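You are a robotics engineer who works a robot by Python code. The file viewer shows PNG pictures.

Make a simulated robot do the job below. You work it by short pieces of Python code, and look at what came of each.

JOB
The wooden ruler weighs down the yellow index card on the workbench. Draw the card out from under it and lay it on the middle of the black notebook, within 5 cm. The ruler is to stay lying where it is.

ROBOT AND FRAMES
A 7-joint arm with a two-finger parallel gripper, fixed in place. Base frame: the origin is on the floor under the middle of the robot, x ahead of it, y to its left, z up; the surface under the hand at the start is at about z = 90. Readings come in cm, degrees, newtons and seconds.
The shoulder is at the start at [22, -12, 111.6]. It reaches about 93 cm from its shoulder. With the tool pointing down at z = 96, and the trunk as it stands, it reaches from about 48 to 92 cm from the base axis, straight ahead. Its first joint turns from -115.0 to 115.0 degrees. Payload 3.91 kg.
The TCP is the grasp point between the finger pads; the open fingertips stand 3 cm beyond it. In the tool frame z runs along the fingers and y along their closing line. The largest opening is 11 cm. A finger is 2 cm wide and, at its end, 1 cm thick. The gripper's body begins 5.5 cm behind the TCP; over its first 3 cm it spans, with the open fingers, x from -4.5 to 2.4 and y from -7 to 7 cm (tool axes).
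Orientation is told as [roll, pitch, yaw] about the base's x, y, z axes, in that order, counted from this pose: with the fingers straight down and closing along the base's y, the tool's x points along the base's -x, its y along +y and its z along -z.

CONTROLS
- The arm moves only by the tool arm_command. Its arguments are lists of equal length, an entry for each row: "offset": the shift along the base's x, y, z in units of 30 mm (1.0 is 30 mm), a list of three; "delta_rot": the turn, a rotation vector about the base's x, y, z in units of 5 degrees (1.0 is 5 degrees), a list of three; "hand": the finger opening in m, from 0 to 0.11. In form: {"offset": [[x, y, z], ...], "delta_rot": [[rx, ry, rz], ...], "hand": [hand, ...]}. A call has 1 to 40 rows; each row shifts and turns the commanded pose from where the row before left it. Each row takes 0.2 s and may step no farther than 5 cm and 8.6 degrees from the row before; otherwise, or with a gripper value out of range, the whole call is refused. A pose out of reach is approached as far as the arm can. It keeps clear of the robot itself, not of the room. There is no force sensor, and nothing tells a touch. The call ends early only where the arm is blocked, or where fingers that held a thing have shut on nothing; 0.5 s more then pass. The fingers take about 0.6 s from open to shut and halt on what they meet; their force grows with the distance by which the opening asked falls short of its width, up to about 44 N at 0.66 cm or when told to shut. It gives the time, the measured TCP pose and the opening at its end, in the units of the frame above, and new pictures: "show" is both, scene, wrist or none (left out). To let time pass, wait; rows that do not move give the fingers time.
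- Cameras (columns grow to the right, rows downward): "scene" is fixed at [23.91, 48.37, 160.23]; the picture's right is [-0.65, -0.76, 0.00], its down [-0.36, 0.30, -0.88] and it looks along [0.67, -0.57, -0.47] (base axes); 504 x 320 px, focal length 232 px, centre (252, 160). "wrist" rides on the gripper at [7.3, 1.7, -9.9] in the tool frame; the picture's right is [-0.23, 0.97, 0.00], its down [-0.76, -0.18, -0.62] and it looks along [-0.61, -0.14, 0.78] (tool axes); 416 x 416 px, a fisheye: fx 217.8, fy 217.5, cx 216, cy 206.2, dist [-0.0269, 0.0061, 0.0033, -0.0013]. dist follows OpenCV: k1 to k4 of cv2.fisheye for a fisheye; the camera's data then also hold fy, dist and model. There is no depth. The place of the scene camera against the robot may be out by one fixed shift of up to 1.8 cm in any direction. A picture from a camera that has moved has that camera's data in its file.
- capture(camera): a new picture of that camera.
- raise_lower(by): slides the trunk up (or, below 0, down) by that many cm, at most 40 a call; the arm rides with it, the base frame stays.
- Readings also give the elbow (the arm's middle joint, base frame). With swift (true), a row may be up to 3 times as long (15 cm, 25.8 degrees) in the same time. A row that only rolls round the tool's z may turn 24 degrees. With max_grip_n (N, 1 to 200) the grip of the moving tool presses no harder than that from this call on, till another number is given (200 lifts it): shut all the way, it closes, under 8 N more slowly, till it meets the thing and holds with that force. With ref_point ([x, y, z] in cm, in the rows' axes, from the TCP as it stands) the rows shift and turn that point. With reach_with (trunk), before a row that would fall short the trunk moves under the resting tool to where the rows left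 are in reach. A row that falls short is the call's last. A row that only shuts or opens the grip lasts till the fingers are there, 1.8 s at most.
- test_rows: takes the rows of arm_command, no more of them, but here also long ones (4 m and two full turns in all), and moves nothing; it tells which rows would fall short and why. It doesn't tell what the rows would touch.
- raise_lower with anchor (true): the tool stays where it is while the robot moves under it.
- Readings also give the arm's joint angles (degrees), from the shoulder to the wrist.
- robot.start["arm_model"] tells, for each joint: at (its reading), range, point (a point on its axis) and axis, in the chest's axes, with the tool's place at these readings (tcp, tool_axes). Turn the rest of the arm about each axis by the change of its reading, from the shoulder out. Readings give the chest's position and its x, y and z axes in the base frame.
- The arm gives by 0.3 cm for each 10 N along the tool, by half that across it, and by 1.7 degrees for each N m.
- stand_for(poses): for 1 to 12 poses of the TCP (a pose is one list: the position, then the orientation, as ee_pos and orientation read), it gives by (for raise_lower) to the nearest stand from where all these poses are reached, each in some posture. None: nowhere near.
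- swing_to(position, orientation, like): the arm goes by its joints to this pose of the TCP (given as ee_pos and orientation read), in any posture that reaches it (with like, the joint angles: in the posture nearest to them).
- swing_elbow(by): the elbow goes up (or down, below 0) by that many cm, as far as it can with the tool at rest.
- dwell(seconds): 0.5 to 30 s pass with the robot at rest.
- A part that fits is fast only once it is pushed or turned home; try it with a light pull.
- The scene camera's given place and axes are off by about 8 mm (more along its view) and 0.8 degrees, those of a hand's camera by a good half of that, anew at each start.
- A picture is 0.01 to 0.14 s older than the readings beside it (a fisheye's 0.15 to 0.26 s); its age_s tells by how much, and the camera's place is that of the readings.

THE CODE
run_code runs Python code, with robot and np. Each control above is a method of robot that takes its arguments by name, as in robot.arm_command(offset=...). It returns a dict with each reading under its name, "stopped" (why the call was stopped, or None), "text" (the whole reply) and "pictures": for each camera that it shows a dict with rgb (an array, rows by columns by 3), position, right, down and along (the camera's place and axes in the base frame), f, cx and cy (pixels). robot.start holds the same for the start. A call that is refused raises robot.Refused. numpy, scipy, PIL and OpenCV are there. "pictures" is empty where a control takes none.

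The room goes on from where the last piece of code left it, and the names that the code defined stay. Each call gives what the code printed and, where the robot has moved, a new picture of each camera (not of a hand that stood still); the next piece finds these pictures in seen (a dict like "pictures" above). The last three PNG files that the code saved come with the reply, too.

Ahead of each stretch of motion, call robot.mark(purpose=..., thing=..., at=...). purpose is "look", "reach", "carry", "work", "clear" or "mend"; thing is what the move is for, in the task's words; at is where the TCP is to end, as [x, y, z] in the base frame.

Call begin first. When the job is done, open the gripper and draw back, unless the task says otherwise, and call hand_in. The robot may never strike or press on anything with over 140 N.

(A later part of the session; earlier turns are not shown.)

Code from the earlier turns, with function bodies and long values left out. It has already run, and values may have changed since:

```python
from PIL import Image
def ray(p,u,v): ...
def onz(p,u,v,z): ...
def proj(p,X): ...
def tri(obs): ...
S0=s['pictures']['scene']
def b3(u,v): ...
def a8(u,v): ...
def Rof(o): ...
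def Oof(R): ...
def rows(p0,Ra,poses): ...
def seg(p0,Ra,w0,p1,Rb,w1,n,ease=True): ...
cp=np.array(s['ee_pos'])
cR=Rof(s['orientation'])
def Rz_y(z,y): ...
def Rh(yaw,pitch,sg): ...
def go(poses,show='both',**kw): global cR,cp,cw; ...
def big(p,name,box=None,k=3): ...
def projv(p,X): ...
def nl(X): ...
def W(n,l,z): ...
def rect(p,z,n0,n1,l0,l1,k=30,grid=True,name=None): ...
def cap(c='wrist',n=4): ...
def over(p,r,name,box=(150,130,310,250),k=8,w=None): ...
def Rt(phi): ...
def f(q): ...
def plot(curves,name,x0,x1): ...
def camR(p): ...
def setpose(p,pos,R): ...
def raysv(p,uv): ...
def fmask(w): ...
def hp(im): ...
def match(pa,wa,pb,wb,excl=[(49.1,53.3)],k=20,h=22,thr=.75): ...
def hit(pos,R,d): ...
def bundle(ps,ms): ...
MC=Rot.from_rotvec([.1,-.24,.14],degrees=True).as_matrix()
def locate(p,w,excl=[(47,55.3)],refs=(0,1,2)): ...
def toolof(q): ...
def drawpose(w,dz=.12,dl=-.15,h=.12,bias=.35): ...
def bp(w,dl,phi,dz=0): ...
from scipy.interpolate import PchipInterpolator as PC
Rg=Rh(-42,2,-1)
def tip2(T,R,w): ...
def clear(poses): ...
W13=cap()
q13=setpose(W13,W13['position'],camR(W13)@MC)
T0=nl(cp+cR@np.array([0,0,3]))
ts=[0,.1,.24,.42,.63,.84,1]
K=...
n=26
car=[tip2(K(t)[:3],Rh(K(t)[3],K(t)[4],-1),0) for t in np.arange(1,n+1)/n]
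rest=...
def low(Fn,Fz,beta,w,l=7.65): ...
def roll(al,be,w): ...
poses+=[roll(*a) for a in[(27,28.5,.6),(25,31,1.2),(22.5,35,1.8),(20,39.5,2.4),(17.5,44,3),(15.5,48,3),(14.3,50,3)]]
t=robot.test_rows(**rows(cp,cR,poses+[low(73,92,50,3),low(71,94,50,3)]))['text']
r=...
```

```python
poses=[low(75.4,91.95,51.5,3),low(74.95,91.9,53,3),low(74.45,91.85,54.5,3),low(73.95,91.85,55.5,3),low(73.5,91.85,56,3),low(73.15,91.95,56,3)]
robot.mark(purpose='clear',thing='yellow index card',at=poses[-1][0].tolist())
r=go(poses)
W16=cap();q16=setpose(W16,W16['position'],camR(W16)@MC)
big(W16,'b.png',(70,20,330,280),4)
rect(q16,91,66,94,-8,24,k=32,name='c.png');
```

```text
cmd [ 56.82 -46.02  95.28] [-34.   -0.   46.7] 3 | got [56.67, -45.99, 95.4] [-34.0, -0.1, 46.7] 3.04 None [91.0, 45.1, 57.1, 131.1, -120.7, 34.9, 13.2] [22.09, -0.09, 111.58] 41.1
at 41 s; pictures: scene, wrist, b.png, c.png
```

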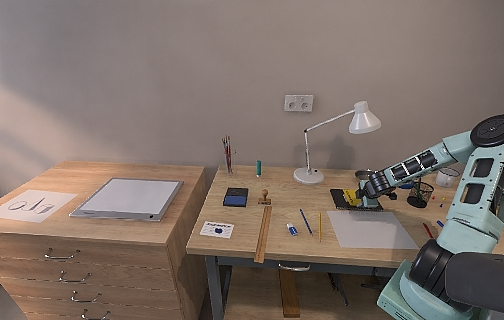

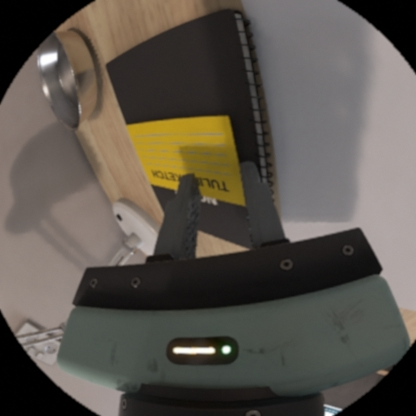

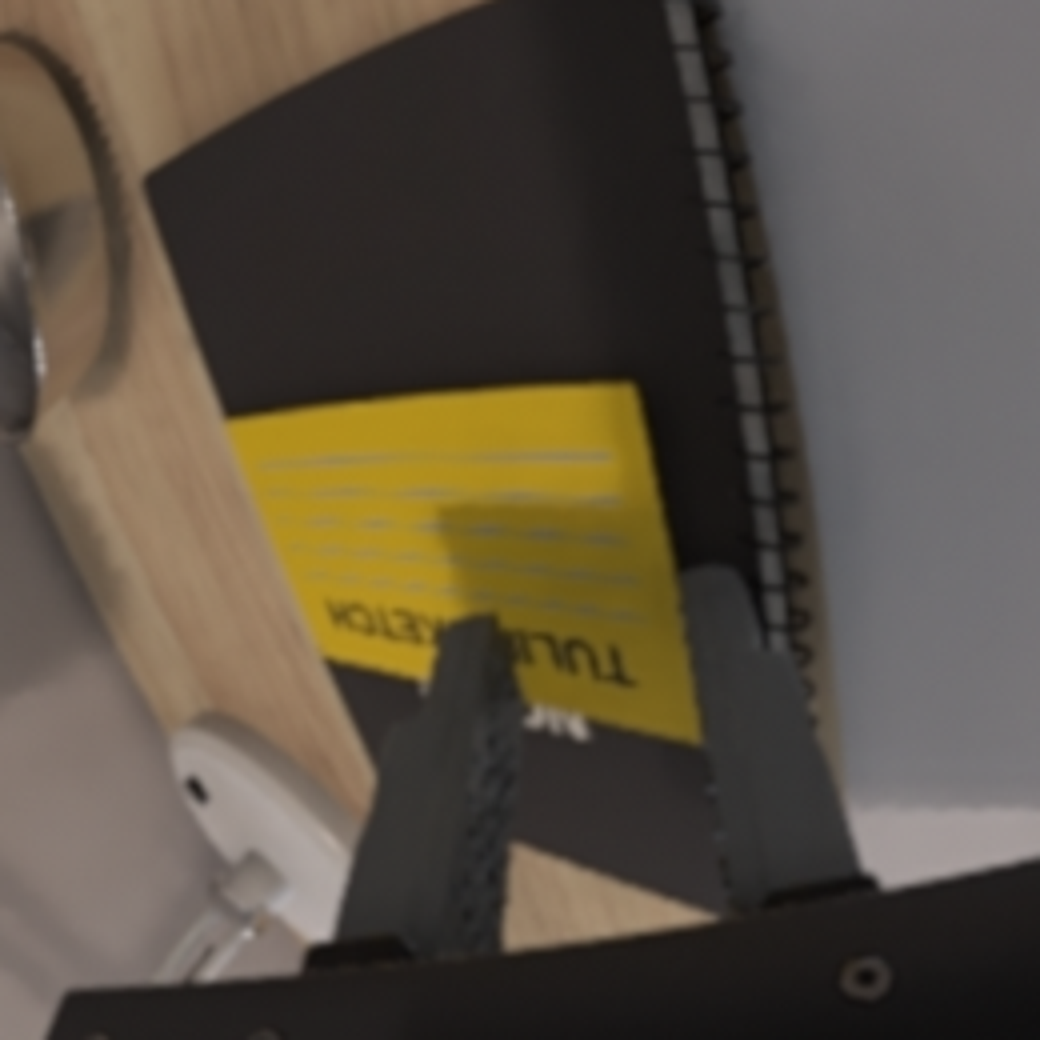

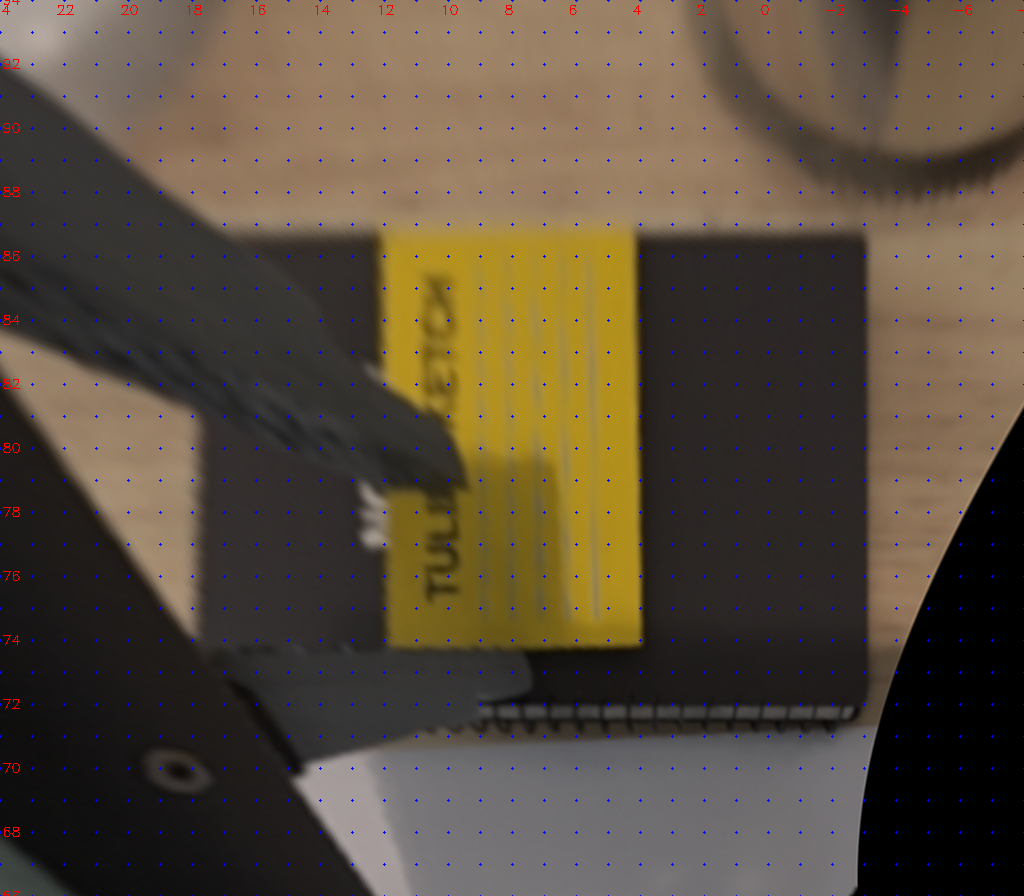

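```python
poses=[low(*a) for a in[(72.7,92.4,56,3),(72,93.6,57,3),(71.1,95.5,58.5,4),(70.1,98,60,5.5),(69.1,100.5,62,7),(68.2,103,63.5,8),(67.5,104.8,64.5,8),(67.1,105.8,65,8)]]
t=robot.test_rows(**rows(cp,cR,poses))['text'];print(t)
if t.startswith('every'):
    robot.mark(purpose='clear',thing='yellow index card',at=poses[-1][0].tolist())
    r=go(poses)
    W17=cap();q17=setpose(W17,W17['position'],camR(W17)@MC);S9=cap('scene')
    rect(q17,91,66,94,-8,24,k=32,name='c.png')
    Image.fromarray(np.hstack([rect(S0,90,36,78,36,72,k=20),rect(S9,90,36,78,36,72,k=20)])).save('b.png')
    big(S9,'a.png',(180,90,504,280),4)
```

```text
every row is in reach
cmd [ 54.57 -43.65 110.21] [-25.    0.   46.7] 8 | got [54.69, -43.67, 110.33] [-25.1, 0.0, 46.4] 8.04 None [109.9, 26.5, 80.2, 124.3, -55.0, 36.0, -41.5] [22.11, -0.08, 111.61] 43.3
at 43 s; pictures: scene, wrist, c.png, b.png, a.png
```

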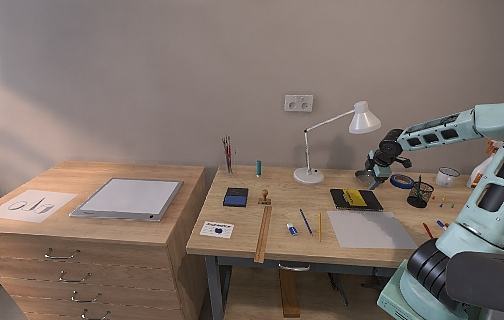

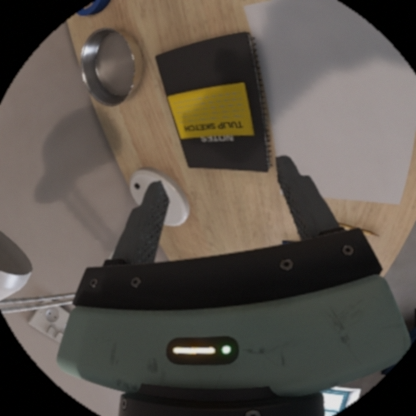

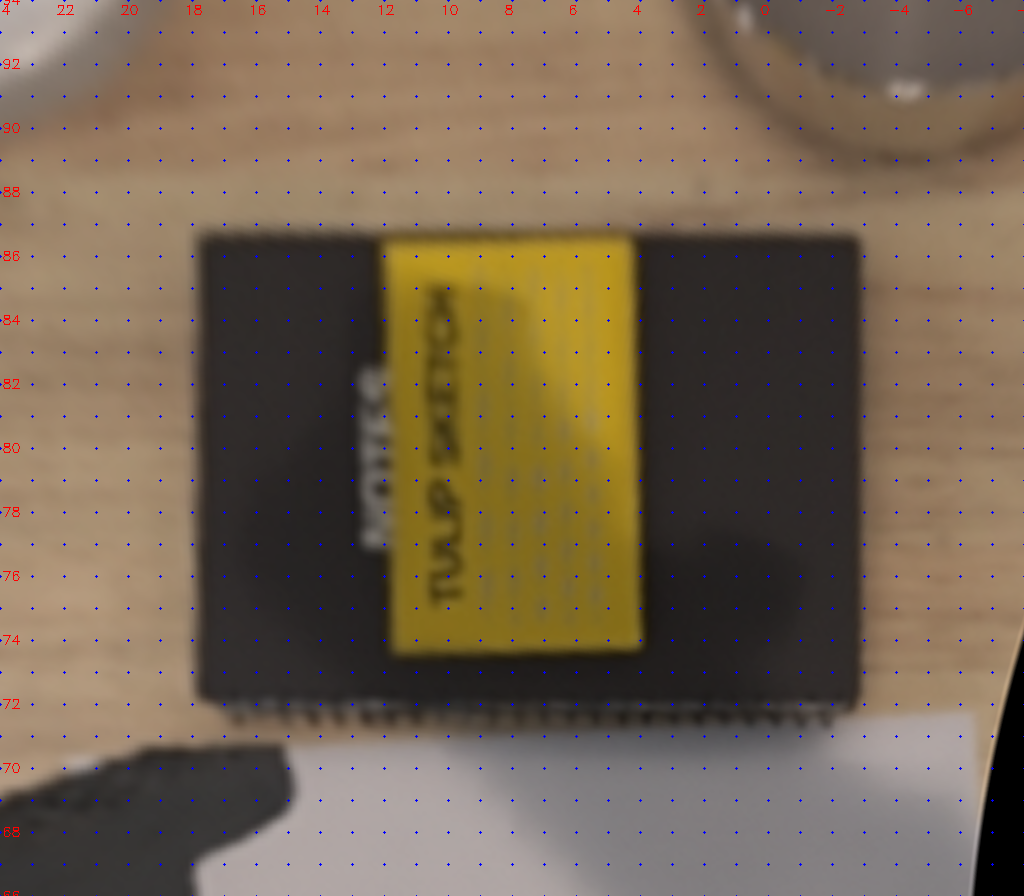

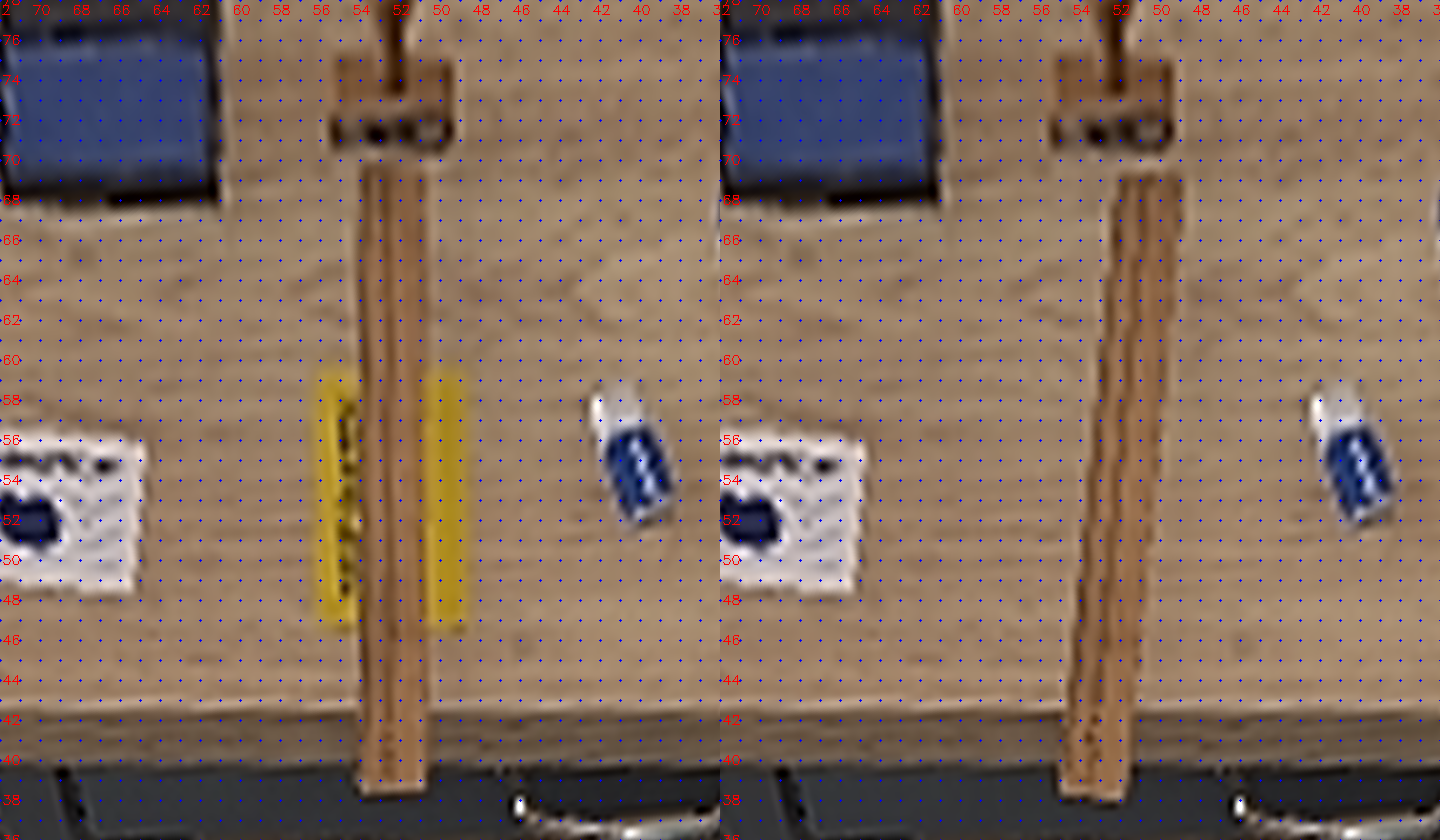

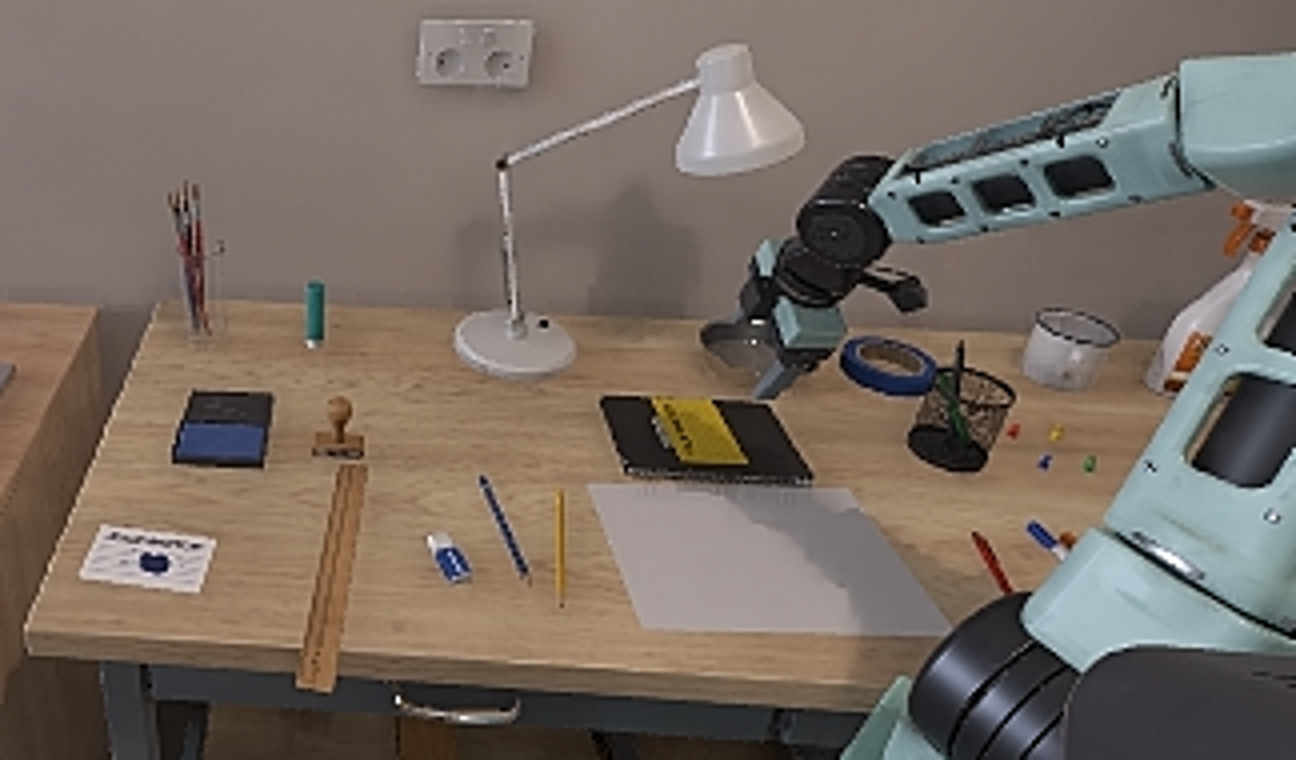

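Request:
hand_in()

```text
Handed in.
```

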